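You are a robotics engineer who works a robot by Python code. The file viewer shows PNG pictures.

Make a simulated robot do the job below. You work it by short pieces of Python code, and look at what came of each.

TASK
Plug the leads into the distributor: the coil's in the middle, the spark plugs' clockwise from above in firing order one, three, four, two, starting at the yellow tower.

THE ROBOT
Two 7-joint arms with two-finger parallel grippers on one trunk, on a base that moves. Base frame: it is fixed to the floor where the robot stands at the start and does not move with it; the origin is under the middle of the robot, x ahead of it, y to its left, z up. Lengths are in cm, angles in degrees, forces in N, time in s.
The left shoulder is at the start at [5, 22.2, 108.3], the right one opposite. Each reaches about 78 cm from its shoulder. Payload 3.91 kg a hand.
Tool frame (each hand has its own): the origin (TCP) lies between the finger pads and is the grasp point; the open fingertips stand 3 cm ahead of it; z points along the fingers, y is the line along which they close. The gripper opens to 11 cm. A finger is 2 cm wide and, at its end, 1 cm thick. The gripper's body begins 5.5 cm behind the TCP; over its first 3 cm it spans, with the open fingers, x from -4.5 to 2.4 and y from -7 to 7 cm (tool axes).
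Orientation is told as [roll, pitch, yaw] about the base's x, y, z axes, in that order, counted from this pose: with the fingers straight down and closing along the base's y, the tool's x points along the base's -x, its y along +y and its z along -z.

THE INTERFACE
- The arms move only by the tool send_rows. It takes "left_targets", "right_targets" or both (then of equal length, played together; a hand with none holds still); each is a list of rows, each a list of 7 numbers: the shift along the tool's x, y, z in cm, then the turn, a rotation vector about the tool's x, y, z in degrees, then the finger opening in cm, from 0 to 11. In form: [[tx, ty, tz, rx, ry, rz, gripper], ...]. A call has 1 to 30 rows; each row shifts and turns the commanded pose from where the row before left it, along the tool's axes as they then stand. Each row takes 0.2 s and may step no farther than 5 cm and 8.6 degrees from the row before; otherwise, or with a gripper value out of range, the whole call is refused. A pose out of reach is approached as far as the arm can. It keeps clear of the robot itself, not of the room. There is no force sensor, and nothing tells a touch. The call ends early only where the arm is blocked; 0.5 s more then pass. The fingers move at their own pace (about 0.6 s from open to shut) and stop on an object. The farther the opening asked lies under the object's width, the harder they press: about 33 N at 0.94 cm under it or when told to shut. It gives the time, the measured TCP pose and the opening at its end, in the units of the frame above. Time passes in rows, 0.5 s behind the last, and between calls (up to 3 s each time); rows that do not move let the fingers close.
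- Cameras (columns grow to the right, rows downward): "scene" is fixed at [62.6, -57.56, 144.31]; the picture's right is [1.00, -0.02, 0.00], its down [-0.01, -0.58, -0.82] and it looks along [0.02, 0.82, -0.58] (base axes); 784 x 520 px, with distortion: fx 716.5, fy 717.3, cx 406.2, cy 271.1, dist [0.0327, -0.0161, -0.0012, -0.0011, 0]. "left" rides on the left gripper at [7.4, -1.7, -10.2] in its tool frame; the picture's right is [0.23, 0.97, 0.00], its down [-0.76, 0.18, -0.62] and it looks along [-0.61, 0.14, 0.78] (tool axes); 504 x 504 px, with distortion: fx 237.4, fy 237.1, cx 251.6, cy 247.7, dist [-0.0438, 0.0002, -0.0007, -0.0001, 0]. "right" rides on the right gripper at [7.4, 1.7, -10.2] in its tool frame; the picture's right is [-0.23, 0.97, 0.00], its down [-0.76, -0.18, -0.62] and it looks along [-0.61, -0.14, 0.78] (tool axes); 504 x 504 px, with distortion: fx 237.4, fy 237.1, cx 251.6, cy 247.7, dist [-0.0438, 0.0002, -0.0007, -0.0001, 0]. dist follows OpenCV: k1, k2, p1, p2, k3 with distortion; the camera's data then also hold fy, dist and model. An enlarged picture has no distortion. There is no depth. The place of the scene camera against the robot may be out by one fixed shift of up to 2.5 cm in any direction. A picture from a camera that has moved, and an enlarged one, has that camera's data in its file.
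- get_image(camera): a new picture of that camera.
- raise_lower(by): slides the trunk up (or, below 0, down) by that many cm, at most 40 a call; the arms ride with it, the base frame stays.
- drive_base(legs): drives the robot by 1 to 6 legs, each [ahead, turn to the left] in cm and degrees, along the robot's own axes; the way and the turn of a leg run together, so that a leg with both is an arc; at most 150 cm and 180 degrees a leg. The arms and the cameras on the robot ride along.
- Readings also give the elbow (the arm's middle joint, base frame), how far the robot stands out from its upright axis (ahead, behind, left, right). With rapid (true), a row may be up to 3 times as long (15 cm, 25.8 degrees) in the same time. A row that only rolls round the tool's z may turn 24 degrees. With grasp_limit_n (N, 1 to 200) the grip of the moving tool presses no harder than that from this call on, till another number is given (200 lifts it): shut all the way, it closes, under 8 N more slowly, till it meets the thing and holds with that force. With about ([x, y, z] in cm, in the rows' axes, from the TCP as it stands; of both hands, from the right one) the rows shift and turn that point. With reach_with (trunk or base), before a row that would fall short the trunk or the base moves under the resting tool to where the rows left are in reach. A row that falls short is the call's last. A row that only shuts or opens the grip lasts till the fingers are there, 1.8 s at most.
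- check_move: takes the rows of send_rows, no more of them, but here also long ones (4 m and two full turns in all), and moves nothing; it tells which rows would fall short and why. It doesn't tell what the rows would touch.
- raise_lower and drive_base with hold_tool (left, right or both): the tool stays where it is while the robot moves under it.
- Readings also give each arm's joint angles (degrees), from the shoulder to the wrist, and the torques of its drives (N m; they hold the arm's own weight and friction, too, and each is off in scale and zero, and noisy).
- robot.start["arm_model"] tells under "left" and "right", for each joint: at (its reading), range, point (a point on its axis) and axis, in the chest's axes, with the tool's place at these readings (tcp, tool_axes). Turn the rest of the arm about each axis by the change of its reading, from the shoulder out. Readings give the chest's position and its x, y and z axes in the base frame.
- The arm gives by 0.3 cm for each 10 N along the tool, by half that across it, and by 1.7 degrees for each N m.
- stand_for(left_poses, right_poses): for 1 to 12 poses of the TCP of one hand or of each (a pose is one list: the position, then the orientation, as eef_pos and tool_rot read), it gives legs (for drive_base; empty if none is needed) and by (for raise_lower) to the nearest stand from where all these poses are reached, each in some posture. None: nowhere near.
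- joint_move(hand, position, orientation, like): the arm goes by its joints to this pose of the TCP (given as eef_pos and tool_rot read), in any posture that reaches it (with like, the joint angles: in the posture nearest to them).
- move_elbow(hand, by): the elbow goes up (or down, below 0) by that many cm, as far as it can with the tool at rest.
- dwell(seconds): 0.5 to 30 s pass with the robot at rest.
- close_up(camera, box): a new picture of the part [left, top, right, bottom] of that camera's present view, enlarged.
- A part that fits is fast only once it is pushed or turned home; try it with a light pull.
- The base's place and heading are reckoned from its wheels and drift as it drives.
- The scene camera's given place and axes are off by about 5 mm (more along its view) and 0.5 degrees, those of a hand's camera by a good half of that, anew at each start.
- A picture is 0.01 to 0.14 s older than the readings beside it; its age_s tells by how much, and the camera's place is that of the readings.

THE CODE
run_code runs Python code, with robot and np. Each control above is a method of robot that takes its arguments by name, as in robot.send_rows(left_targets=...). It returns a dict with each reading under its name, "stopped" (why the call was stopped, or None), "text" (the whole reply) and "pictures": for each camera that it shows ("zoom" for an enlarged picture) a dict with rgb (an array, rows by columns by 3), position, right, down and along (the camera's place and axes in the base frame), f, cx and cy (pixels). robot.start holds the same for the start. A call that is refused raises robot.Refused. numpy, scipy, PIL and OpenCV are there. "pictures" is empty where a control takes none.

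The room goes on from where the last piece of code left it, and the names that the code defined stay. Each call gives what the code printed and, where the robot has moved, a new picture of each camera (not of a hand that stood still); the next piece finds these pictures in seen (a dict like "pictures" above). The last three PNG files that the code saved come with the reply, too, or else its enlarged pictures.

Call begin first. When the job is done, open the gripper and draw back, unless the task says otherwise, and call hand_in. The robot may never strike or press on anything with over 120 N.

Request:
begin()

```text
The code runs in /workdir/runs/start0.
t: 0.0
left_eef_pos: [29.57, 27.45, 116.35]
left_tool_rot: [0.0, 0.1, 0.0]
left_finger_gap: 10.99
left_joint angles: [-3.1, 129.0, 39.0, 109.9, -40.6, 101.8, -139.4]
left_joint torques: [7.25, 5.14, 3.86, -2.9, -0.02, -0.12, -0.01]
left_elbow: [7.73, 44.37, 127.86]
right_eef_pos: [39.56, -7.81, 117.07]
right_tool_rot: [0.0, -0.1, 0.0]
right_finger_gap: 11.01
right_joint angles: [120.1, 21.8, -77.4, 82.8, -62.6, 115.2, -109.5]
right_joint torques: [9.33, 0.13, 3.63, -2.03, -0.04, -0.06, -0.03]
right_elbow: [29.23, -31.52, 123.2]
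trunk travel left (down, up): [-32.5, 15.7]
robot x, y, heading: [0.11, 0.08, -0.1]
stands out: [44.1, 29.3, 52.0, 38.2]
chest position: [0.05, -0.07, 108.16]
chest axes: [[1.0, 0.0, 0.0], [0.0, 1.0, 0.0], [0.0, 0.0, 1.0]]
at 0 s; pictures: scene, right, left
```

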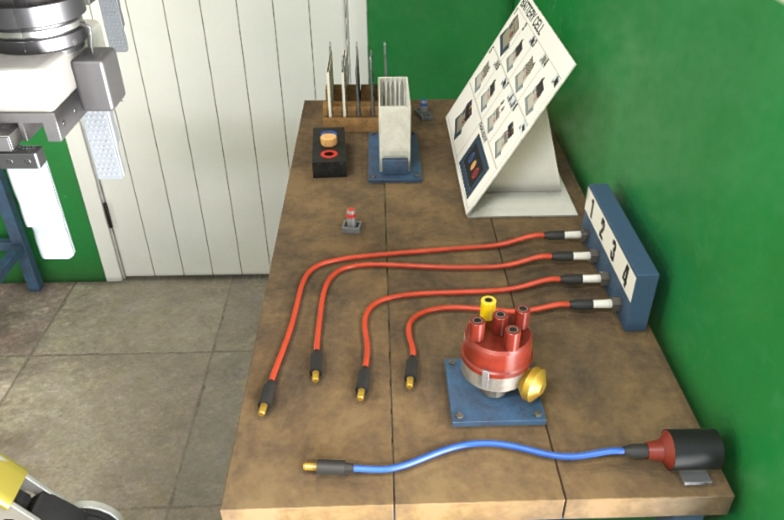

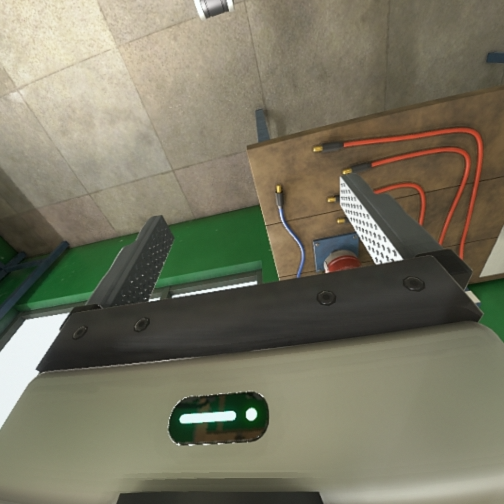

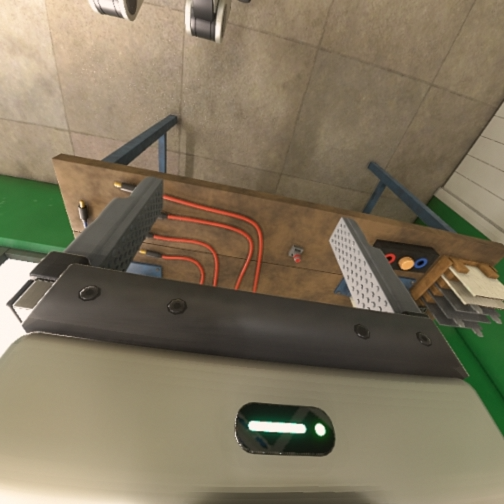

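```python
import json
print(robot.start.keys())
for k,v in robot.start.items():
    if k not in ('pictures','text'): print(k, v)
for c,p in robot.start['pictures'].items():
    print(c, {k:v for k,v in p.items() if k!='rgb'})
from PIL import Image
r=robot.close_up(camera='scene', box=[420,270,580,430]); Image.fromarray(r['pictures']['zoom']['rgb']).save('a.png')
print({k:v for k,v in r['pictures']['zoom'].items() if k!='rgb'}, r['pictures']['zoom']['rgb'].shape)
r=robot.close_up(camera='scene', box=[510,170,680,340]); Image.fromarray(r['pictures']['zoom']['rgb']).save('b.png')
r=robot.close_up(camera='scene', box=[240,320,440,490]); Image.fromarray(r['pictures']['zoom']['rgb']).save('c.png')
```

```text
dict_keys(['stopped', 'text', 't', 'left_eef_pos', 'left_tool_rot', 'left_finger_gap', 'left_joint angles', 'left_joint torques', 'left_elbow', 'right_eef_pos', 'right_tool_rot', 'right_finger_gap', 'right_joint angles', 'right_joint torques', 'right_elbow', 'trunk travel left (down, up)', 'robot x, y, heading', 'stands out', 'chest position', 'chest axes', 'pictures', 'arm_model'])
stopped None
t 0.0
left_eef_pos [29.57, 27.45, 116.35]
left_tool_rot [0.0, 0.1, 0.0]
left_finger_gap 10.99
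left_joint angles [-3.1, 129.0, 39.0, 109.9, -40.6, 101.8, -139.4]
left_joint torques [7.25, 5.14, 3.86, -2.9, -0.02, -0.12, -0.01]
left_elbow [7.73, 44.37, 127.86]
right_eef_pos [39.56, -7.81, 117.07]
right_tool_rot [0.0, -0.1, 0.0]
right_finger_gap 11.01
right_joint angles [120.1, 21.8, -77.4, 82.8, -62.6, 115.2, -109.5]
right_joint torques [9.33, 0.13, 3.63, -2.03, -0.04, -0.06, -0.03]
right_elbow [29.23, -31.52, 123.2]
trunk travel left (down, up) [-32.5, 15.7]
robot x, y, heading [0.11, 0.08, -0.1]
stands out [44.1, 29.3, 52.0, 38.2]
chest position [0.05, -0.07, 108.16]
chest axes [[1.0, 0.0, 0.0], [0.0, 1.0, 0.0], [0.0, 0.0, 1.0]]
arm_model {'left': {'at': [-3.11, 129.04, 38.97, 109.92, -40.6, 101.8, -139.39], 'range': [[-66.0, 170.0], [-23.0, 147.0], [-147.0, 147.0], [2.0, 144.0], [-164.0, 164.0], [-115.0, 115.0], [-172.0, 172.0]], 'point': [[5.0, 15.78, 0.0], [5.0, 22.22, 0.0], [5.3, 29.16, 5.62], [7.62, 44.55, 19.61], [15.08, 39.86, 22.98], [29.63, 27.39, 26.99], [29.63, 27.39, 21.49]], 'axis': [[0.0, -1.0, 0.0], [0.9985, 0.0, -0.0542], [-0.0341, -0.7767, -0.629], [0.5953, 0.4897, -0.637], [-0.7431, 0.6371, -0.2047], [0.6509, 0.7592, 0.0], [-0.0001, 0.0001, 1.0]], 'slides': [False, False, False, False, False, False, False], 'tcp': [29.64, 27.39, 7.99], 'tool_axes': [[-1.0, 0.0, -0.0001], [0.0, 1.0, -0.0001], [0.0001, -0.0001, -1.0]]}, 'right': {'at': [120.13, 21.81, -77.44, 82.81, -62.61, 115.16, -109.53], 'range': [[-66.0, 170.0], [-23.0, 147.0], [-147.0, 147.0], [2.0, 144.0], [-164.0, 164.0], [-115.0, 115.0], [-172.0, 172.0]], 'point': [[5.0, -15.78, 0.0], [5.0, -22.22, 0.0], [12.17, -25.54, 4.16], [29.31, -31.47, 14.61], [33.64, -24.57, 19.37], [39.58, -7.88, 27.7], [39.58, -7.87, 22.2]], 'axis': [[0.0, -1.0, 0.0], [0.502, 0.0, -0.8648], [0.803, -0.3715, 0.4661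], [-0.5599, -0.2019, 0.8036], [0.3033, 0.8526, 0.4256], [-0.9422, 0.335, 0.0002], [-0.0001, 0.0005, -1.0]], 'slides': [False, False, False, False, False, False, False], 'tcp': [39.58, -7.87, 8.7], 'tool_axes': [[-1.0, 0.0008, 0.0001], [0.0008, 1.0, 0.0005], [-0.0001, 0.0005, -1.0]]}}
scene {'position': array([ 62.6 , -57.56, 144.31]), 'right': array([ 0.9997, -0.0224,  0.    ]), 'down': array([-0.0129, -0.5781, -0.8158]), 'along': array([ 0.0182,  0.8156, -0.5783]), 'f': 716.5, 'cx': 406.2, 'cy': 271.1, 'fy': 717.3, 'dist': array([ 0.0327, -0.0161, -0.0012, -0.0011,  0.    ]), 'model': 'radial', 'age_s': 0.021}
right {'position': array([ 32.24,  -6.22, 127.22]), 'right': array([ 2.272e-01,  9.739e-01, -2.000e-04]), 'down': array([ 0.7627, -0.1779,  0.6219]), 'along': array([ 0.6056, -0.1415, -0.7832]), 'f': 237.4, 'cx': 251.6, 'cy': 247.7, 'fy': 237.1, 'dist': array([-0.0438,  0.0002, -0.0007, -0.0001,  0.    ]), 'model': 'radial', 'age_s': 0.05}
left {'position': array([ 22.25,  25.73, 126.62]), 'right': array([-2.250e-01,  9.743e-01, -1.000e-04]), 'down': array([0.7624, 0.1761, 0.6227]), 'along': array([ 0.6068,  0.14  , -0.7824]), 'f': 237.4, 'cx': 251.6, 'cy': 247.7, 'fy': 237.1, 'dist': array([-0.0438,  0.0002, -0.0007, -0.0001,  0.    ]), 'model': 'radial', 'age_s': 0.024}
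{'position': array([ 62.6 , -57.56, 144.31]), 'right': array([ 0.9997, -0.0224,  0.    ]), 'down': array([-0.0129, -0.5781, -0.8158]), 'along': array([ 0.0182,  0.8156, -0.5783]), 'f': 2335.1, 'cx': 86.5, 'cy': 3.4, 'age_s': 0.021} (521, 784, 3)
at 0 s; pictures: a.png, b.png, c.png
```

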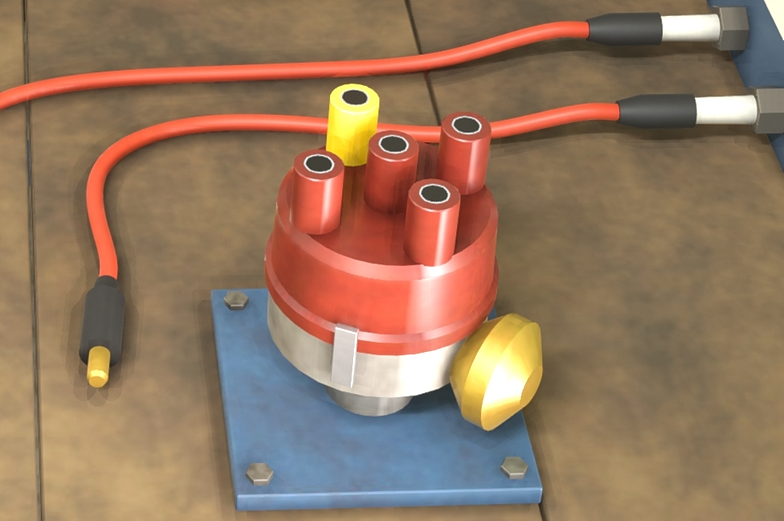

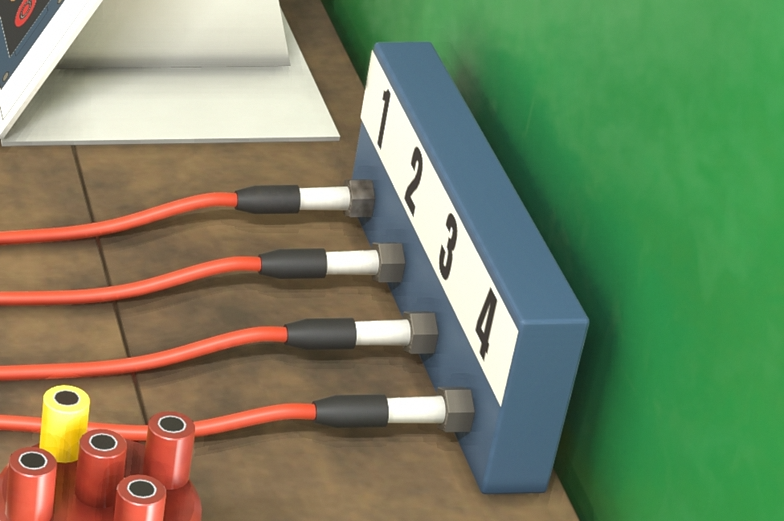

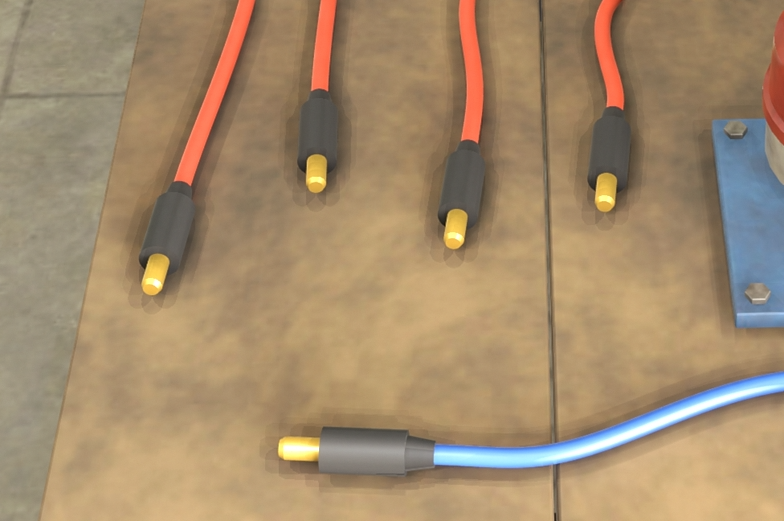

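```python
import cv2
from scipy.spatial.transform import Rotation as Rot
np.set_printoptions(precision=2, suppress=True, linewidth=160)
def Kd(p):
    K=np.array([[p['f'],0,p['cx']],[0,p.get('fy',p['f']),p['cy']],[0,0,1.]])
    d=np.array(p.get('dist',np.zeros(5)),float)
    return K,d
def Rc(p):
    M=np.array([p['right'],p['down'],p['along']],float).T
    U,_,V=np.linalg.svd(M); return U@V
def ray(p,uv):
    K,d=Kd(p)
    n=cv2.undistortPoints(np.array([[uv]],float),K,d)[0,0]
    v=Rc(p)@np.array([n[0],n[1],1.]); return np.array(p['position'],float), v/np.linalg.norm(v)
def proj(p,X):
    K,d=Kd(p); X=np.atleast_2d(np.array(X,float))
    Xc=(X-np.array(p['position']))@Rc(p)
    uv,_=cv2.projectPoints(Xc,np.zeros(3),np.zeros(3),K,d); return uv[:,0].squeeze()
def tri(obs):
    A=np.zeros((3,3));b=np.zeros(3);rs=[]
    for p,uv in obs:
        o,v=ray(p,uv);M=np.eye(3)-np.outer(v,v);A+=M;b+=M@o;rs.append((o,M))
    X=np.linalg.solve(A,b); return X,[round(float(np.linalg.norm(M@(X-o))),2) for o,M in rs]
def onz(p,uv,z):
    o,v=ray(p,uv); return o+v*(z-o[2])/v[2]
S0=robot.start['pictures']['scene'];R0=robot.start['pictures']['right'];L0=robot.start['pictures']['left']
for n,a,b in [('1',(262,412),(316,149)),('2',(315,378),(345,172)),('3',(361,397),(330,200)),('4',(410,385),(339,221)),('c',(306,467),(279,187)),('corner',(221,508),(247,148))]:
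    print(n,*tri([(S0,a),(R0,b)]))
print(tri([(L0,(116,185)),(R0,(315,149))]))
print(tri([(L0,(55,156)),(R0,(247,148))]))
```

```text
1 [47.11  2.33 81.94] [0.2, 0.2]
2 [52.8   7.64 82.1 ] [0.08, 0.08]
3 [58.56  4.66 81.66] [0.08, 0.08]
4 [64.51  6.59 81.57] [0.0, 0.0]
c [53.05 -5.57 81.66] [0.29, 0.29]
corner [ 44.47 -10.08  80.76] [0.14, 0.14]
(array([47.96,  2.65, 80.38]), [0.2, 0.2])
(array([ 45.24, -10.17,  78.49]), [0.05, 0.05])
at 0 s; pictures: none, as the robot has not moved
```

```python
import time
RB=np.diag([-1.,1,-1])
def R_of(rpy): return Rot.from_euler('xyz',rpy,degrees=True).as_matrix()@RB
def rpy_of(R): return Rot.from_matrix(R@RB).as_euler('xyz',degrees=True)
ST={'r':robot.start}
GR={'left':11.,'right':11.}
def upd(r):
    if 'left_eef_pos' in r: ST['r']=r
    if r.get('stopped'): print('STOPPED:',r['stopped'])
    return r
def pose(h):
    r=ST['r']; return np.array(r[h+'_eef_pos'],float),R_of(r[h+'_tool_rot'])
def show(h=None):
    r=ST['r']
    for k in ([h] if h else ['left','right']):
        print(k,r[k+'_eef_pos'],r[k+'_tool_rot'],'gap',r[k+'_finger_gap'],'q',r[k+'_joint angles'],'elb',r[k+'_elbow'],'tau',r[k+'_joint torques'])
    print('t',r['t'],'base',r['robot x, y, heading'],'chest',r['chest position'],'out',r['stands out'])
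def mkrows(p0,R0,p1,R1,g,step=3.,astep=6.,off=None,nmin=1):
    off=np.zeros(3) if off is None else np.array(off,float)
    rv=Rot.from_matrix(R0.T@R1).as_rotvec()
    c0=p0+R0@off;c1=p1+R1@off
    L=np.linalg.norm(c1-c0)+np.linalg.norm(rv)*np.linalg.norm(off)
    n=int(max(nmin,np.ceil(L/step),np.ceil(np.degrees(np.linalg.norm(rv))/astep)))
    rows=[];p=p0;R=R0
    for i in range(1,n+1):
        Rn=R0@Rot.from_rotvec(rv*i/n).as_matrix(); pn=c0+(c1-c0)*i/n-Rn@off
        rows.append(list(map(float,list(R.T@(pn-p))+list(np.degrees(rv/n))+[g])))
        p,R=pn,Rn
    return rows
def send(h,rows,**kw):
    for i in range(0,len(rows),30):
        r=upd(robot.send_rows(**{h+'_targets':rows[i:i+30]},**kw))
        if r.get('stopped'): break
    return r
def goto(h,p1,R1=None,g=None,step=3.,astep=6.,off=None,**kw):
    p0,R0=pose(h)
    if R1 is None: R1=R0
    R1=np.array(R1,float)
    if R1.ndim==1: R1=R_of(R1)
    if g is not None: GR[h]=g
    return send(h,mkrows(p0,R0,np.array(p1,float),R1,GR[h],step,astep,off),**kw)
def chk(h,p1,R1):
    p0,R0=pose(h);R1=np.array(R1,float)
    if R1.ndim==1: R1=R_of(R1)
    rows=mkrows(p0,R0,np.array(p1,float),R1,GR[h],8,12)
    return robot.check_move(**{h+'_targets':rows})['text']
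def zoom(cam,box,fn=None):
    z=robot.close_up(camera=cam,box=[int(round(b)) for b in box])['pictures']['zoom']
    if fn: Image.fromarray(z['rgb']).save(fn)
    return z
def img(cam): return robot.get_image(camera=cam)['pictures'][cam]
print(chk('right',[58,0,106],[0,0,0]))
print(chk('right',[62,0,106],[0,0,0]))
```

```text
right hand would fall short: row 3 (row 3: the arm is stretched; short by 1.8 cm and 0.0 degrees; the last pose is in reach with the trunk moved by 5.0 cm; with reach_with the robot looks for a place from which the rows are in reach)
right hand would fall short: row 4 (row 4: the arm is stretched; short by 6.4 cm and 0.0 degrees; no clear posture reaches the last pose from here; it does with the base 10.0 cm ahead and 0.0 to the left; it does with the tool turned by [21.0, -21.0, 0.0] degrees about the base axes; with reach_with the robot looks for a place from which the rows are in reach)
at 0 s; pictures: scene
```

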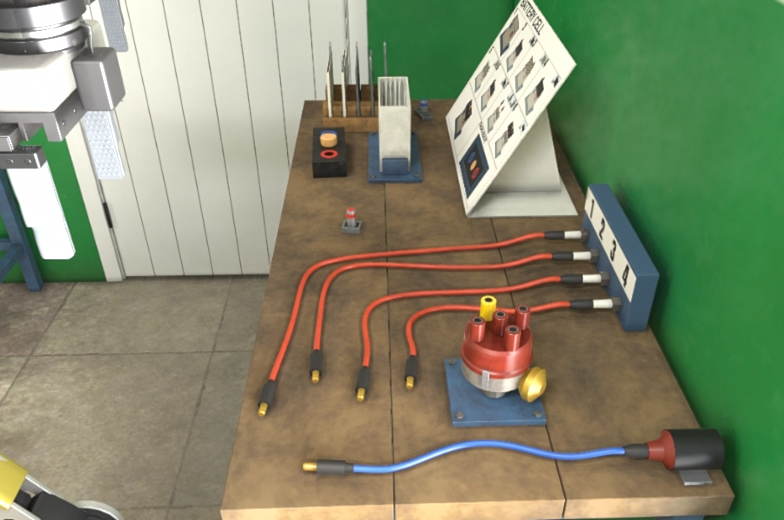

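```python
print('wheels',onz(L0,(205,40),3),onz(L0,(120,18),3),onz(R0,(213,15),3))
print('legs',onz(L0,(175,120),0),onz(L0,(372,165),0),onz(R0,(261,112),0))
zt=80.6
for n,uv in dict(c1=(221,508),c2=(733,496),c3=(305,100),plate1=(445,360),plate2=(546,424),plate3=(450,426),blk1=(625,330),blk2=(646,330),sw=(351,233),poster1=(467,217),poster2=(577,215),coil=(700,484)).items(): print(n,onz(S0,uv,zt))
for n,uv in dict(s1=(546,235),s2=(554,256),s3=(561,279),s4=(570,304),coil=(625,452)).items(): print(n,onz(S0,uv,zt+3))
l1=[(268,382),(285,335),(300,285),(315,266),(360,256),(430,250),(500,245),(546,235)]
l2=[(318,350),(322,300),(333,272),(360,265),(440,267),(500,266),(554,256)]
l3=[(365,367),(365,320),(378,301),(420,294),(500,290),(561,279)]
l4=[(412,356),(409,330),(420,313),(450,309),(520,311),(570,304)]
lc=[(353,468),(400,466),(450,449),(490,444),(560,456),(625,452)]
for l in (l1,l2,l3,l4,lc):
    P=np.array([onz(S0,uv,zt+.4) for uv in l]); print(np.linalg.norm(np.diff(P,axis=0),axis=1).sum(),P[0],P[-1])
for z in (90,92,94): print(z,onz(S0,(500,314),z))
print(robot.start['text'])
```

```text
wheels [18.58  5.7   3.  ] [ 18.32 -27.73   3.  ] [ 13.29 -17.09   3.  ]
legs [51.91 -5.4   0.  ] [50.08 98.96  0.  ] [51.39 -6.12  0.  ]
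c1 [ 44.32 -10.05  80.6 ]
c2 [98.37 -9.72 80.6 ]
c3 [ 42.82 100.92  80.6 ]
plate1 [69.24 12.09 80.6 ]
plate2 [80.42  0.74 80.6 ]
plate3 [69.07  0.67 80.6 ]
blk1 [94.38 17.62 80.6 ]
blk2 [97.26 17.56 80.6 ]
sw [55.69 43.43 80.6 ]
poster1 [75.42 48.13 80.6 ]
poster2 [94.44 48.33 80.6 ]
coil [95.44 -8.13 80.6 ]
s1 [86.76 37.38 83.6 ]
s2 [86.9  31.49 83.6 ]
s3 [86.78 25.59 83.6 ]
s4 [86.86 19.74 83.6 ]
coil [87.35 -6.15 83.6 ]
64.04159225688232 [46.76  8.13 81.  ] [87.79 41.45 81.  ]
53.119108407973435 [52.54 13.98 81.  ] [87.94 35.3  81.  ]
42.1555772521651 [58.83 10.57 81.  ] [87.82 29.15 81.  ]
31.129197780787106 [64.93 12.52 81.  ] [87.89 23.05 81.  ]
31.212421987461532 [57.92 -5.54 81.  ] [88.41 -3.95 81.  ]
90 [75.45  9.83 90.  ]
92 [74.97  7.35 92.  ]
94 [74.5   4.87 94.  ]
t: 0.0
left_eef_pos: [29.57, 27.45, 116.35]
left_tool_rot: [0.0, 0.1, 0.0]
left_finger_gap: 10.99
left_joint angles: [-3.1, 129.0, 39.0, 109.9, -40.6, 101.8, -139.4]
left_joint torques: [7.25, 5.14, 3.86, -2.9, -0.02, -0.12, -0.01]
left_elbow: [7.73, 44.37, 127.86]
right_eef_pos: [39.56, -7.81, 117.07]
right_tool_rot: [0.0, -0.1, 0.0]
right_finger_gap: 11.01
right_joint angles: [120.1, 21.8, -77.4, 82.8, -62.6, 115.2, -109.5]
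right_joint torques: [9.33, 0.13, 3.63, -2.03, -0.04, -0.06, -0.03]
right_elbow: [29.23, -31.52, 123.2]
trunk travel left (down, up): [-32.5, 15.7]
robot x, y, heading: [0.11, 0.08, -0.1]
stands out: [44.1, 29.3, 52.0, 38.2]
chest position: [0.05, -0.07, 108.16]
chest axes: [[1.0, 0.0, 0.0], [0.0, 1.0, 0.0], [0.0, 0.0, 1.0]]
at 0 s; pictures: none, as the robot has not moved
```

```python
print(chk('right',[42,-12,112],[0,35,0]))
print(chk('right',[48,-5,112],[0,10,0]))
r=goto('right',[48,-5,110],[0,14,0]); show('right')
```

```text
every row is in reach
every row is in reach
right [47.89, -5.07, 109.89] [0.3, 14.1, 0.1] gap 11.01 q [117.8, 6.7, -101.3, 51.9, -52.6, 110.7, -132.0] elb [31.7, -24.26, 122.04] tau [11.39, 1.81, 3.18, -1.84, 0.1, 0.0, 0.05]
t 1.3 base [0.11, 0.08, -0.1] chest [0.05, -0.03, 108.38] out [58.1, 29.3, 52.0, 30.7]
at 1 s; pictures: scene, right
```

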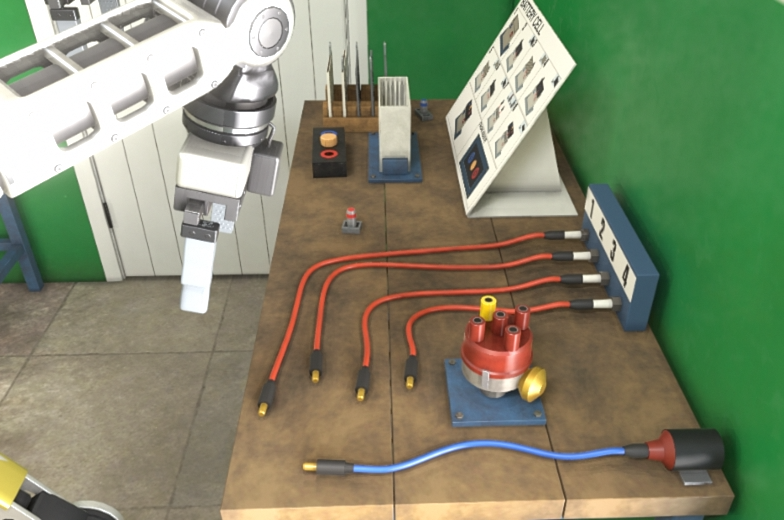

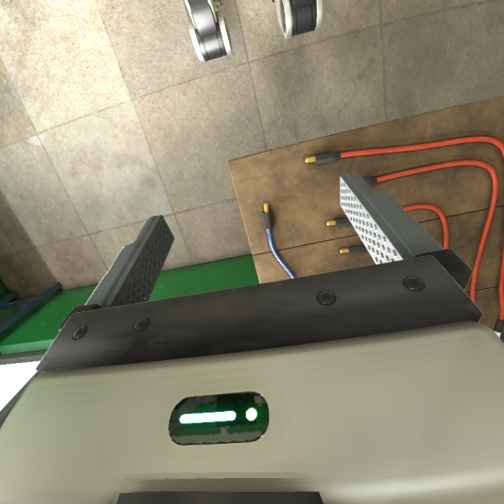

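```python
R1p=seen['right']
z=zoom('scene',[120,0,360,330],'a.png')
print(onz(R1p,(217,58),3),onz(R1p,(302,38),3))
AM=robot.start['arm_model']
def fk(h,q,full=False):
    m=AM[h];T=np.eye(4);pts=[];axs=[]
    for i in range(7):
        a=np.array(m['axis'][i]);a=a/np.linalg.norm(a);p=np.array(m['point'][i])
        pts.append(T[:3,:3]@p+T[:3,3]);axs.append(T[:3,:3]@a)
        R=Rot.from_rotvec(a*np.radians(q[i]-m['at'][i])).as_matrix()
        Ti=np.eye(4);Ti[:3,:3]=R;Ti[:3,3]=p-R@p;T=T@Ti
    P=T[:3,:3]@np.array(m['tcp'])+T[:3,3];R=T[:3,:3]@np.array(m['tool_axes']).T
    return (P,R,np.array(pts),np.array(axs)) if full else (P,R)
r=ST['r'];P,R=fk('right',r['right_joint angles']);print(P+r['chest position'],rpy_of(R))
print(chk('right',[44,-8,108],[0,35,0]))
print(chk('right',[40,-8,104],[0,35,0]))
```

```text
[  7.95 -16.76   3.  ] [ 9.24 18.32  3.  ]
[ 48.04  -5.09 109.9 ] [ 0.21 14.22  0.05]
every row is in reach
every row is in reach
at 1 s; pictures: scene, a.png
```

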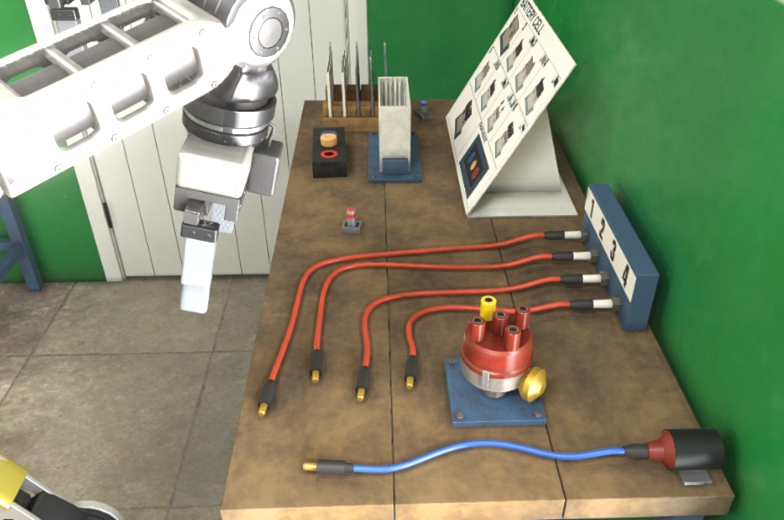

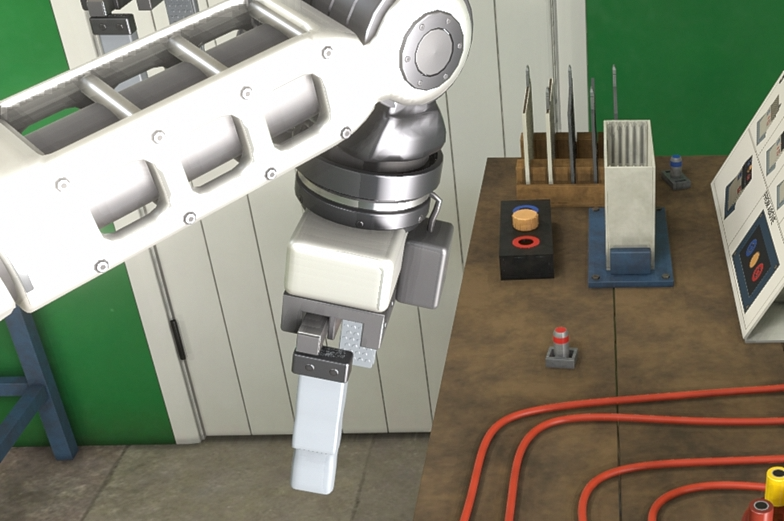

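```python
r=goto('right',[44,-8,108],[0,35,0]); show('right')
```

```text
right [44.01, -8.12, 107.92] [0.0, 35.1, 0.0] gap 11.01 q [123.1, 5.6, -127.4, 53.2, -22.8, 115.4, -140.4] elb [30.46, -23.33, 123.58] tau [10.86, 2.36, 2.72, -3.02, 0.31, 0.23, 0.03]
t 2.6 base [0.11, 0.08, -0.1] chest [0.12, -0.01, 108.27] out [60.9, 29.3, 52.0, 31.0]
at 3 s; pictures: scene, right
```

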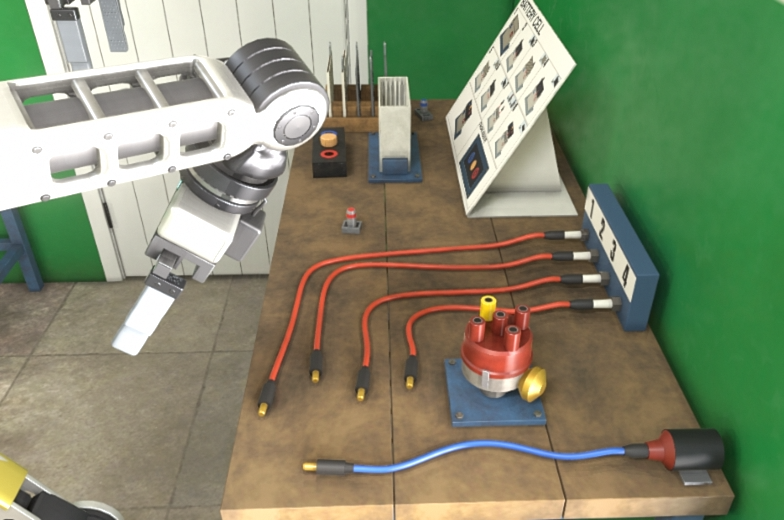

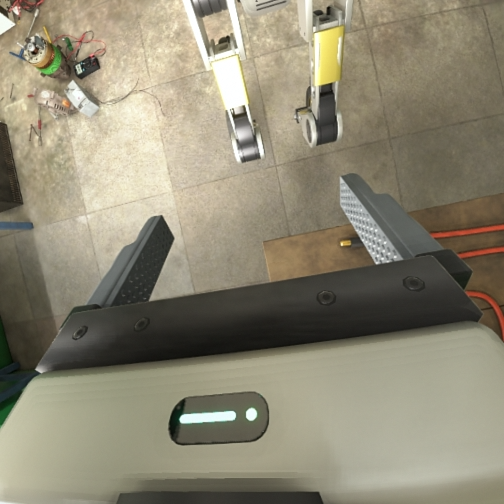

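```python
R2p=seen['right']
_m={h:dict(A=np.array(AM[h]['axis'])/np.linalg.norm(AM[h]['axis'],axis=1)[:,None],P=np.array(AM[h]['point']),at=np.array(AM[h]['at']),rg=np.array(AM[h]['range']),tcp=np.array(AM[h]['tcp']),TA=np.array(AM[h]['tool_axes']).T) for h in AM}
def rod(a,t):
    K=np.array([[0,-a[2],a[1]],[a[2],0,-a[0]],[-a[1],a[0],0]]);return np.eye(3)+np.sin(t)*K+(1-np.cos(t))*K@K
def fkf(h,q):
    m=_m[h];R=np.eye(3);t=np.zeros(3);pts=np.zeros((7,3));axs=np.zeros((7,3))
    for i in range(7):
        p=m['P'][i];pts[i]=R@p+t;axs[i]=R@m['A'][i]
        Ri=rod(m['A'][i],np.radians(q[i]-m['at'][i]));t=t+R@(p-Ri@p);R=R@Ri
    return R@m['tcp']+t,R@m['TA'],pts,axs
def ik(h,P,R,q0,it=60,marg=3,w=0.15):
    m=_m[h];q=np.array(q0,float);lo=m['rg'][:,0]+marg;hi=m['rg'][:,1]-marg;mid=(lo+hi)/2;hw=(hi-lo)/2
    for k in range(it):
        p,r,pts,axs=fkf(h,q)
        e=np.r_[P-p,20*cv2.Rodrigues(R@r.T)[0][:,0]]
        if np.linalg.norm(e)<0.02 and k>2: break
        J=np.vstack([np.cross(axs,p-pts).T,20*axs.T])
        Jp=J.T@np.linalg.inv(J@J.T+2*np.eye(6))
        dq=Jp@e
        if k<it-15: dq=dq+(np.eye(7)-np.linalg.pinv(J)@J)@(-w*((q-mid)/hw)**5)
        s=np.abs(dq).max()
        if s>0.4:dq*=0.4/s
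        q=np.clip(q+np.degrees(dq),lo,hi)
    return q,np.linalg.norm(e)
def tochest(P,R,base):
    Rz=rod([0,0,1],np.radians(base[2]));return Rz.T@(np.array(P)-[base[0],base[1],base[3]]),Rz.T@R
def margin(h,q):
    rg=_m[h]['rg'];return np.minimum(q-rg[:,0],rg[:,1]-q).min()
Z=np.array([0,0,1.])
def hv(a): return np.array([np.cos(np.radians(a)),np.sin(np.radians(a)),0])
def Rplug(az,th,tip):
    # az: azimuth of the pin when lying; tip: 0 lying .. 90 pin down ; th: tilt of the hand on the plug
    t=np.radians(th-tip*0);a=hv(az)*np.cos(np.radians(tip))-Z*np.sin(np.radians(tip));u=hv(az)*np.sin(np.radians(tip))+Z*np.cos(np.radians(tip))
    z=np.sin(t)*a-np.cos(t)*u;x=np.cos(t)*a+np.sin(t)*u
    return np.array([x,np.cross(z,x),z]).T
rng=np.random.default_rng(0)
def path_ok(h,poses,base,n=8):
    best=None
    for s in range(n):
        rg=_m[h]['rg'];q=rng.uniform(rg[:,0],rg[:,1])*0.7;ok=True;qs=[]
        for P,R in poses:
            Pc,Rc_=tochest(P,R,base);qn,e=ik(h,Pc,Rc_,q)
            if e>0.2 or (qs and np.abs(qn-q).max()>50): ok=False;break
            q=qn;qs.append(q)
        if ok:
            mg=min(margin(h,q) for q in qs)
            if best is None or mg>best[0]: best=(mg,qs[0],qs[-1])
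    return best
C=np.array([75,7,92.5])
def job(p0,az0,tw,phi,th=45):
    T=C+(2.75*hv(tw) if tw is not None else 0)+[0,0,2];p0=np.array(p0,float);out=[]
    for s in np.linspace(0,1,9):
        R=Rplug(az0+(phi-az0)*s,th,90*s);P=p0+(T-p0)*s+Z*6*np.sin(np.pi*s);out.append((P-2.7*R[:,2],R))
    return out
jobs={'c':job([56.5,-5.6,81.4],180,None,180),'1':job([47.3,6,81.4],-95,112,-200),'3':job([58.7,8.3,81.4],-90,22,-33),'4':job([64.7,10,81.4],-90,-68,-115),'2':job([52.7,11.3,81.4],-90,202,-140)}
t0=time.time()
for base in [(20,5,0,120),(22,15,15,120),(22,-10,0,120)]:
    for k,j in jobs.items():
        for h in ('left','right'):
            b=path_ok(h,j,base)
            if b: print(base,k,h,round(b[0]),b[1].round(),b[2].round())
print(time.time()-t0)
```

```text
(20, 5, 0, 120) c right 18 [  71.   14. -105.   56.  115.  -97.   40.] [  88.    9. -107.   92.   41.  -73.   98.]
(20, 5, 0, 120) 1 left 17 [  13.   39.  -52.  118. -115.   59.  -46.] [  84.   32. -102.  107. -144.   57. -105.]
(20, 5, 0, 120) 2 left 14 [  -3.   15.  -12.  112. -123.   89.  -67.] [  92.   -6. -112.   77. -120.   95.  -53.]
(22, 15, 15, 120) c right 19 [ 64.  55. -98.  86. 109. -92.  42.] [ 77.  51. -97. 123.  28. -83.  96.]
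(22, 15, 15, 120) 1 left 5 [  14.    6.  -58.  103. -131.   74.  -49.] [  88.   -5. -107.   85. -137.   54. -103.]
(22, 15, 15, 120) 1 right 14 [  73.   10. -121.  105.   88. -101.   33.] [  84.   34. -104.  114.   39.  -99.  119.]
(22, 15, 15, 120) 4 right 3 [  68.    9. -104.   71.   69. -112.   -7.] [ 64.  72. -78. 106.  98. -37. -27.]
(22, 15, 15, 120) 2 right 7 [  70.    4. -114.   90.   83. -108.   19.] [ 70.  73. -91. 127.  41. -42.  47.]
(22, -10, 0, 120) c left 8 [  57.    8.  -79.   56.   93. -107.   50.] [ 75.  48. -93. 116.  30. -70.  81.]
(22, -10, 0, 120) c right 4 [  56.  -12.  -71.   35.   83. -109.   47.] [  82.  -19. -102.   63.   41.  -77.   93.]
(22, -10, 0, 120) 1 left 17 [ 16.  72. -59. 119. -80.  42. -76.] [  70.   61.  -87.  117. -139.   48. -128.]
(22, -10, 0, 120) 4 left 20 [ 63.  58. -97.  84. -47.  48. -94.] [  96.    5. -120.   75. -108.   95.  -44.]
(22, -10, 0, 120) 2 left 11 [  7.  70. -41. 108. -72.  51. -83.] [  88.   25. -107.  105. -134.   99.  -55.]
7.260188817977905
at 3 s; pictures: none, as the robot has not moved
```

```python
t0=time.time()
res=[]
for th in (45,52):
  for phi in (-33,70):
    j=job([58.7,8.3,81.4],-90,22,phi if phi<0 else phi,th)
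    j2=job([58.7,8.3,81.4],-90,22,phi-360,th)
    for base in [(25,5,20,123),(25,0,0,123),(25,20,0,123),(25,25,20,123),(28,-20,30,123),(35,-30,45,123),(25,10,-20,123),(25,30,-30,123)]:
        for h in ('left','right'):
            b=path_ok(h,j[-1:],base,4)
            if b:
                f=path_ok(h,j[::-1],base,6); f2=path_ok(h,j2[::-1],base,4) if phi>0 else None
                print(th,phi,base,h,round(b[0]),b[1].round(),'| full',f and (round(f[0]),f[1].round(),f[2].round()),f2 and round(f2[0]))
print(time.time()-t0)
```

```text
45 -33 (25, 5, 20, 123) right 25 [  85.   23. -117.   40.  -29.   90.   59.] | full (7, array([  66.,   22.,  -58.,   40.,  101., -105., -110.]), array([  65.,   -3., -111.,   68.,   79., -108.,    9.])) None
45 -33 (25, 25, 20, 123) right 7 [  67.   49.  -74.   48.  115. -108. -126.] | full (3, array([  62.,   47.,  -60.,   48.,  106., -112., -125.]), array([  57.,   37., -105.,  106.,   61., -112.,   11.])) None
45 -33 (35, -30, 45, 123) right 9 [  62.  -14.   33.   37.    9. -104. -102.] | full None None
45 70 (25, 0, 0, 123) left 36 [ 73.  26. -82.  52. 123. -79. -92.] | full (3, array([ 60.,  20., -49.,  52.,  95., -92., -88.]), array([  87.,   39., -144.,  105.,   17.,   10., -139.])) None
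45 70 (25, 20, 0, 123) left 13 [ 67. -10. -52.  27. -91.  80.  95.] | full None None
45 70 (25, 10, -20, 123) left 21 [ 37.  29. -20.  79.  80. -94. -70.] | full (15, array([ 54.,  46., -57.,  79., 107., -72., -71.]), array([  63.,   57., -118.,  116.,   24.,  -12., -152.])) 9
45 70 (25, 30, -30, 123) left 31 [  44.   16.  -24.   69. -112.   84.  120.] | full (31, array([ 71.,  34., -83.,  69., 115., -53., -61.]), array([  67.,   31., -116.,  103.,   13.,  -26., -119.])) 5
52 -33 (25, 5, 20, 123) right 12 [ 64.  24. -55.  50. -86. 103.  76.] | full (3, array([  65.,   25.,  -57.,   50.,   96., -102., -105.]), array([  64.,   -9., -115.,   58.,   82., -112.,    6.])) None
52 -33 (25, 25, 20, 123) right 13 [ 68.  53. -75.  59. -68. 102.  59.] | full (3, array([  54.,   48.,  -46.,   59.,   95., -112., -119.]), array([  62.,   30., -113.,  101.,   67., -112.,   14.])) None
52 -33 (35, -30, 45, 123) right 32 [ 81.  14. -99.  41. 132. -70. -86.] | full None None
52 70 (25, 0, 0, 123) left 42 [ 80.  26. -94.  57. -54.  73.  91.] | full (4, array([ 62.,  22., -54.,  57.,  93., -90., -83.]), array([  80.,   44., -138.,  101.,   14.,   17., -141.])) 17
52 70 (25, 20, 0, 123) left 13 [  87.  -10. -126.   30.  -18.   65.   90.] | full (4, array([ 76.,  -7., -83.,  30., 114., -73., -81.]), array([  72.,   14., -125.,   92.,   24.,   -2., -137.])) 3
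52 70 (25, 25, 20, 123) right 12 [  92.   36. -117.   76.  -89.  103.  -11.] | full None None
52 70 (25, 10, -20, 123) left 45 [ 61.  47. -66.  81. -76.  70. 114.] | full (3, array([ 75.,  49., -89.,  81., -62.,  61., 110.]), array([  52.,   60., -108.,  113., -148.,    3.,   14.])) 23
52 70 (25, 30, -30, 123) left 38 [ 53.  23. -44.  69.  77. -77. -53.] | full (23, array([ 59.,  27., -56.,  69.,  87., -71., -52.]), array([  58.,   34., -109.,  102.,   -1.,  -21., -114.])) 11
10.171629905700684
at 3 s; pictures: none, as the robot has not moved
```

```python
r=goto('right',[42,-8,110],[0,5,0])
r=upd(robot.raise_lower(by=8))
r=upd(robot.drive_base(legs=[[16,0]])); show()
```

```text
left [45.66, 27.35, 124.31] [0.0, 0.1, 0.0] gap 10.99 q [-3.1, 129.3, 39.2, 109.4, -40.4, 102.1, -139.5] elb [23.44, 44.26, 135.56] tau [7.29, 4.72, 3.85, -2.97, 0.0, -0.08, -0.03]
right [58.07, -7.71, 118.1] [-0.5, 5.1, -0.2] gap 11.01 q [141.5, 15.6, -124.7, 83.1, -35.9, 88.6, -130.9] elb [39.69, -28.87, 138.07] tau [8.91, 2.01, 2.85, -3.45, 0.1, 0.05, -0.03]
t 7.4 base [15.85, -0.14, 0.0] chest [15.87, -0.0, 115.94] out [48.9, 29.3, 51.9, 35.9]
at 7 s; pictures: scene, right, left
```

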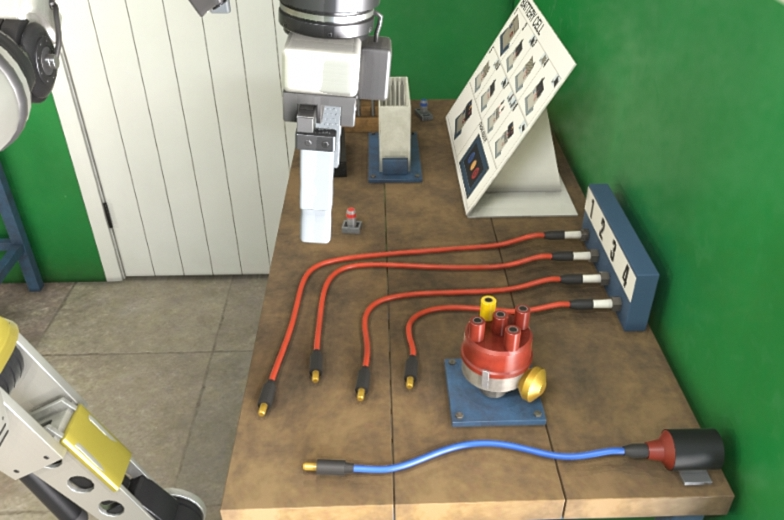

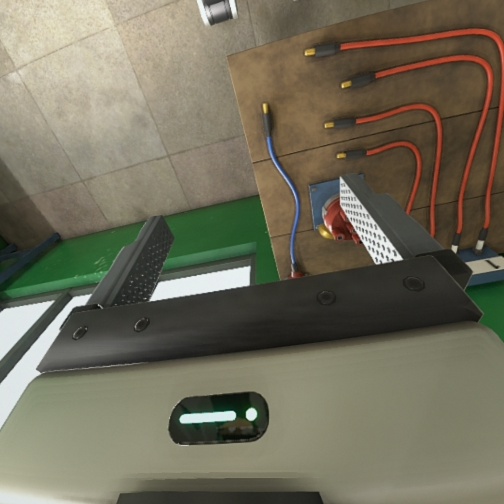

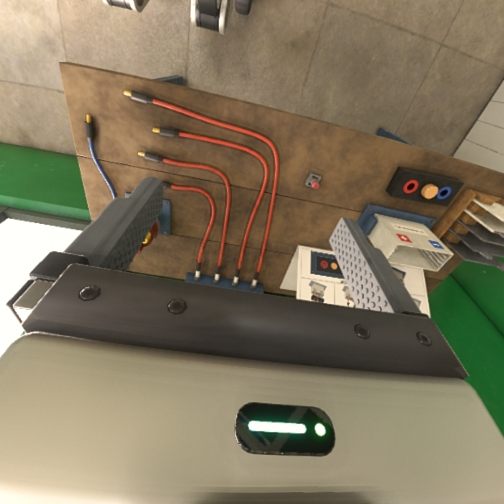

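```python
print('knee',tri([(R0,(213,15)),(R1p,(217,56)),(R2p,(250,160))]))
r=upd(robot.drive_base(legs=[[9,0]]))
print(chk('right',[72,6,112],[0,10,0]))
r=goto('right',[72,6,112],[0,10,0]); show()
```

```text
knee (array([ 19.04, -12.95,  41.14]), [0.81, 0.58, 0.29])
STOPPED: stopped in leg 1: the robot was blocked (the scanner: something stands in the base's way); the commanded pose is now the measured one
right hand would fall short: row 3 (row 3: joint 2 at its end (1 is at the shoulder); short by 0.5 cm and 0.0 degrees; the last pose is in reach with the trunk moved by 5.0 cm; with reach_with the robot looks for a place from which the rows are in reach)
left [50.32, 27.38, 124.34] [0.0, 0.1, 0.0] gap 10.99 q [-3.1, 129.4, 39.2, 109.3, -40.3, 102.2, -139.6] elb [28.34, 44.45, 135.88] tau [7.15, 4.6, 3.83, -2.89, 0.0, -0.12, -0.01]
right [71.7, 5.76, 112.08] [-0.1, 10.0, 0.0] gap 11.01 q [110.4, -24.1, -125.6, 11.3, -37.9, 108.8, -144.9] elb [50.8, -8.41, 124.06] tau [11.53, 4.42, 0.6, -2.78, 0.03, -0.01, -0.02]
t 12.6 base [20.99, -0.42, 0.0] chest [20.72, -0.08, 116.01] out [59.6, 29.3, 51.9, 29.3]
at 13 s; pictures: scene, right, left
```

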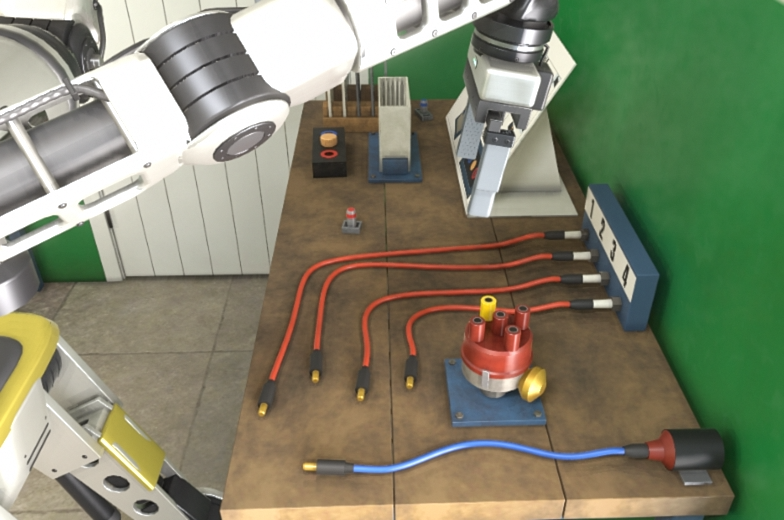

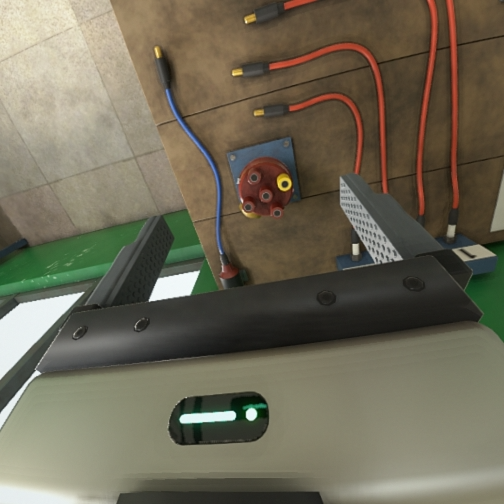

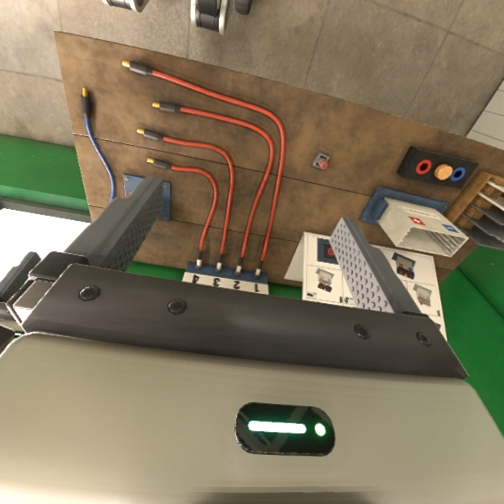

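```python
V={}
V['r1']=zoom('right',[215,140,315,240],'a.png')
V['s1']=zoom('scene',[440,280,570,367],'b.png')
V['r1p']=zoom('right',[140,0,310,130],'c.png')
for k in V: print(k,V[k]['rgb'].shape,V[k]['f'])
```

```text
r1 (504, 504, 3) 1181.1
s1 (521, 784, 3) 4292.3
r1p (504, 504, 3) 661.6
at 13 s; pictures: a.png, b.png, c.png
```

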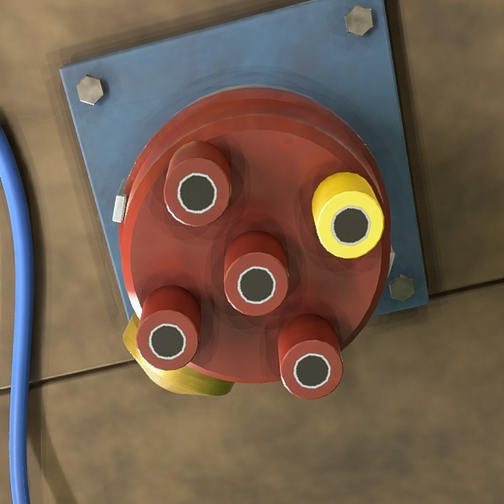

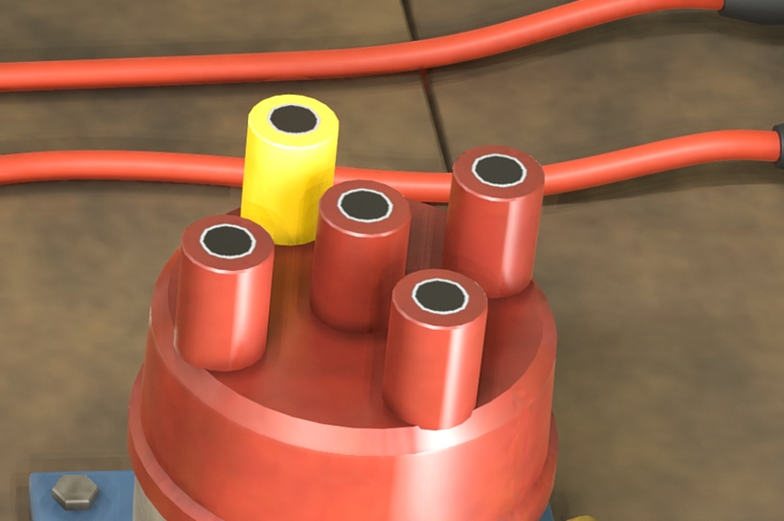

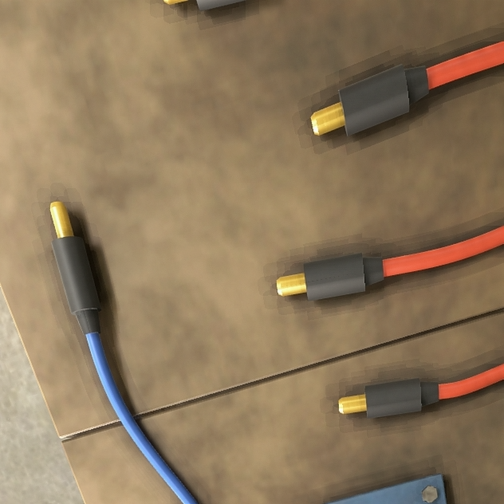

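```python
def hole(p,uv,rad=40):
    im=p['rgb'].astype(int);u,v=int(uv[0]),int(uv[1])
    mx=im.max(2);sat=im.max(2)-im.min(2)
    ref=np.median(mx[v-2:v+3,u-2:u+3])
    m=((mx<ref+45)&(sat<35)).astype(np.uint8)
    n,lab=cv2.connectedComponents(m,connectivity=4);k=lab[v,u]
    ys,xs=np.nonzero(lab==k)
    return np.array([xs.mean(),ys.mean()]),len(xs)
names=['c','1','3','4','2']
OB={n:[] for n in names};OS={}
for n,a,b in zip(names,[(257,285),(350,225),(312,371),(167,341),(197,192)],[(365,204),(294,119),(499,170),(440,295),(227,241)]):
    ha=hole(V['r1'],a);hb=hole(V['s1'],b);OB[n].append((V['r1'],ha[0]));OS[n]=(V['s1'],hb[0])
    print(n,ha,hb,*tri([OB[n][0],OS[n]]))
def zoomat(cam,X,half,fn=None,p=None):
    p=p or img(cam);uv=proj(p,X);H,W=p['rgb'].shape[:2]
    hx=half*W/H
    u=np.clip(uv[0],hx,W-hx);v=np.clip(uv[1],half,H-half)
    return zoom(cam,[u-hx,v-half,u+hx,v+half],fn)
Cg=tri([OB['c'][0],OS['c']])[0]
print(chk('right',[70,-6,106],[20,0,0]))
r=goto('right',[70,-6,106],[20,0,0]);show('right')
V['r2']=zoomat('right',Cg,55,'a.png')
V['r2f']=img('right')
```

```text
c (array([256.18, 284.6 ]), 842) (array([364.48, 204.9 ]), 1045) [74.95  5.95 93.15] [0.2, 0.2]
1 (array([350.33, 225.16]), 913) (array([293.23, 118.81]), 959) [73.91  8.57 93.21] [0.22, 0.22]
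3 (array([311.67, 370.49]), 761) (array([498.64, 169.96]), 1006) [77.61  6.95 93.16] [0.16, 0.16]
4 (array([166.91, 341.03]), 776) (array([439.75, 295.83]), 1131) [75.99  3.32 93.09] [0.19, 0.19]
2 (array([196.65, 192.61]), 935) (array([227.43, 240.72]), 1075) [72.28  4.95 93.13] [0.25, 0.25]
every row is in reach
right [70.26, -5.94, 106.04] [20.3, -0.1, 0.3] gap 11.01 q [119.0, 24.8, -118.8, 84.3, -47.4, 63.4, -135.2] elb [50.4, -33.15, 128.57] tau [10.93, -0.61, 4.14, -2.41, 0.28, -0.2, 0.03]
t 14.4 base [20.99, -0.42, 0.0] chest [20.72, -0.06, 116.04] out [54.3, 29.3, 51.9, 40.4]
at 14 s; pictures: scene, right, a.png
```

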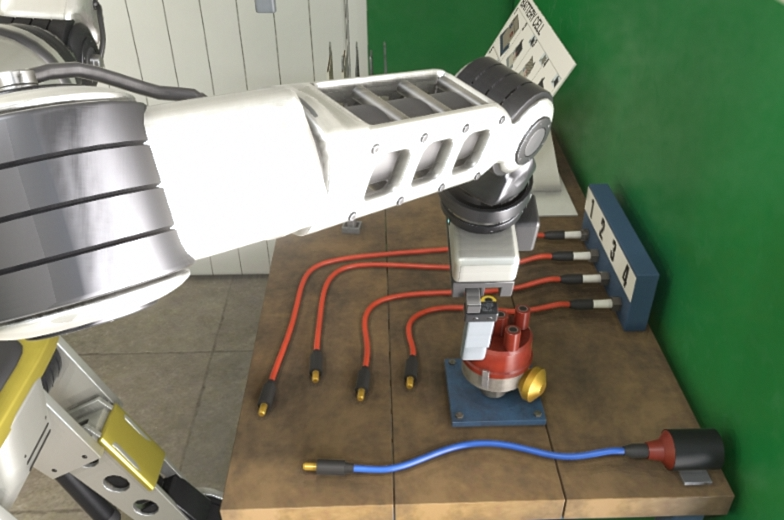

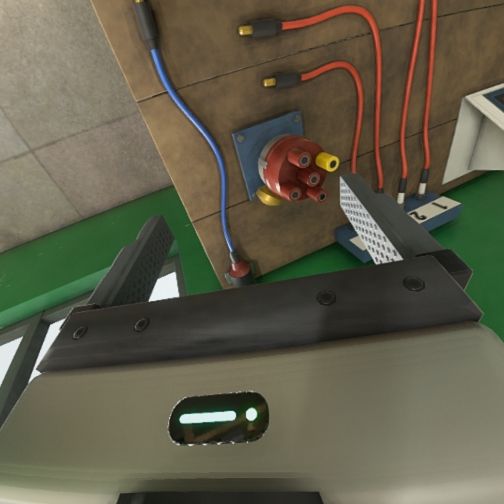

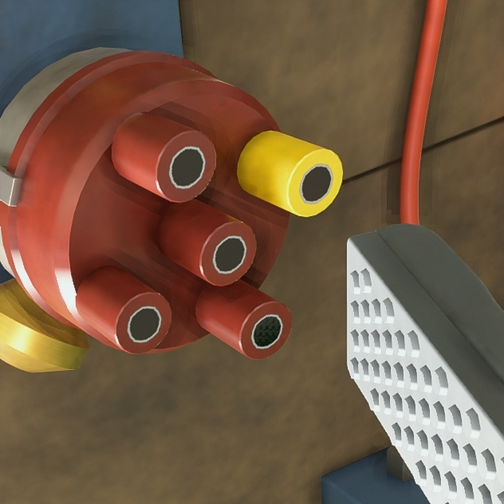

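```python
TW={}
for n,a in zip(names,[(229,254),(316,184),(266,332),(144,325),(187,167)]):
    ha=hole(V['r2'],a);OB[n].append((V['r2'],ha[0]))
    TW[n]=tri(OB[n])[0];print(n,ha,*tri(OB[n]))
print(chk('right',[60,-4,96],[0,10,0]))
r=goto('right',[60,-4,98],[0,5,0]);show('right')
V['r3']=img('right')
V['r3c']=zoomat('right',[55.5,-5.6,81.4],45,'a.png',V['r3'])
```

```text
c (array([229.21, 254.25]), 726) [75.33  5.95 92.21] [0.1, 0.1]
1 (array([315.87, 183.46]), 747) [74.3   8.66 92.2 ] [0.1, 0.1]
3 (array([266.66, 331.07]), 593) [78.05  6.99 92.19] [0.1, 0.1]
4 (array([143.93, 323.96]), 708) [76.37  3.25 92.22] [0.11, 0.11]
2 (array([186.78, 167.05]), 889) [72.62  4.91 92.23] [0.1, 0.1]
every row is in reach
right [60.01, -3.89, 98.15] [-0.3, 5.0, -0.3] gap 11.01 q [123.6, 11.4, -128.2, 101.0, -52.7, 60.5, -113.5] elb [50.84, -26.69, 131.24] tau [9.33, 2.22, 3.08, -2.41, -0.03, 0.01, 0.02]
t 15.9 base [20.99, -0.42, 0.0] chest [20.73, -0.09, 116.02] out [45.6, 29.3, 51.9, 32.8]
at 16 s; pictures: scene, right, a.png
```

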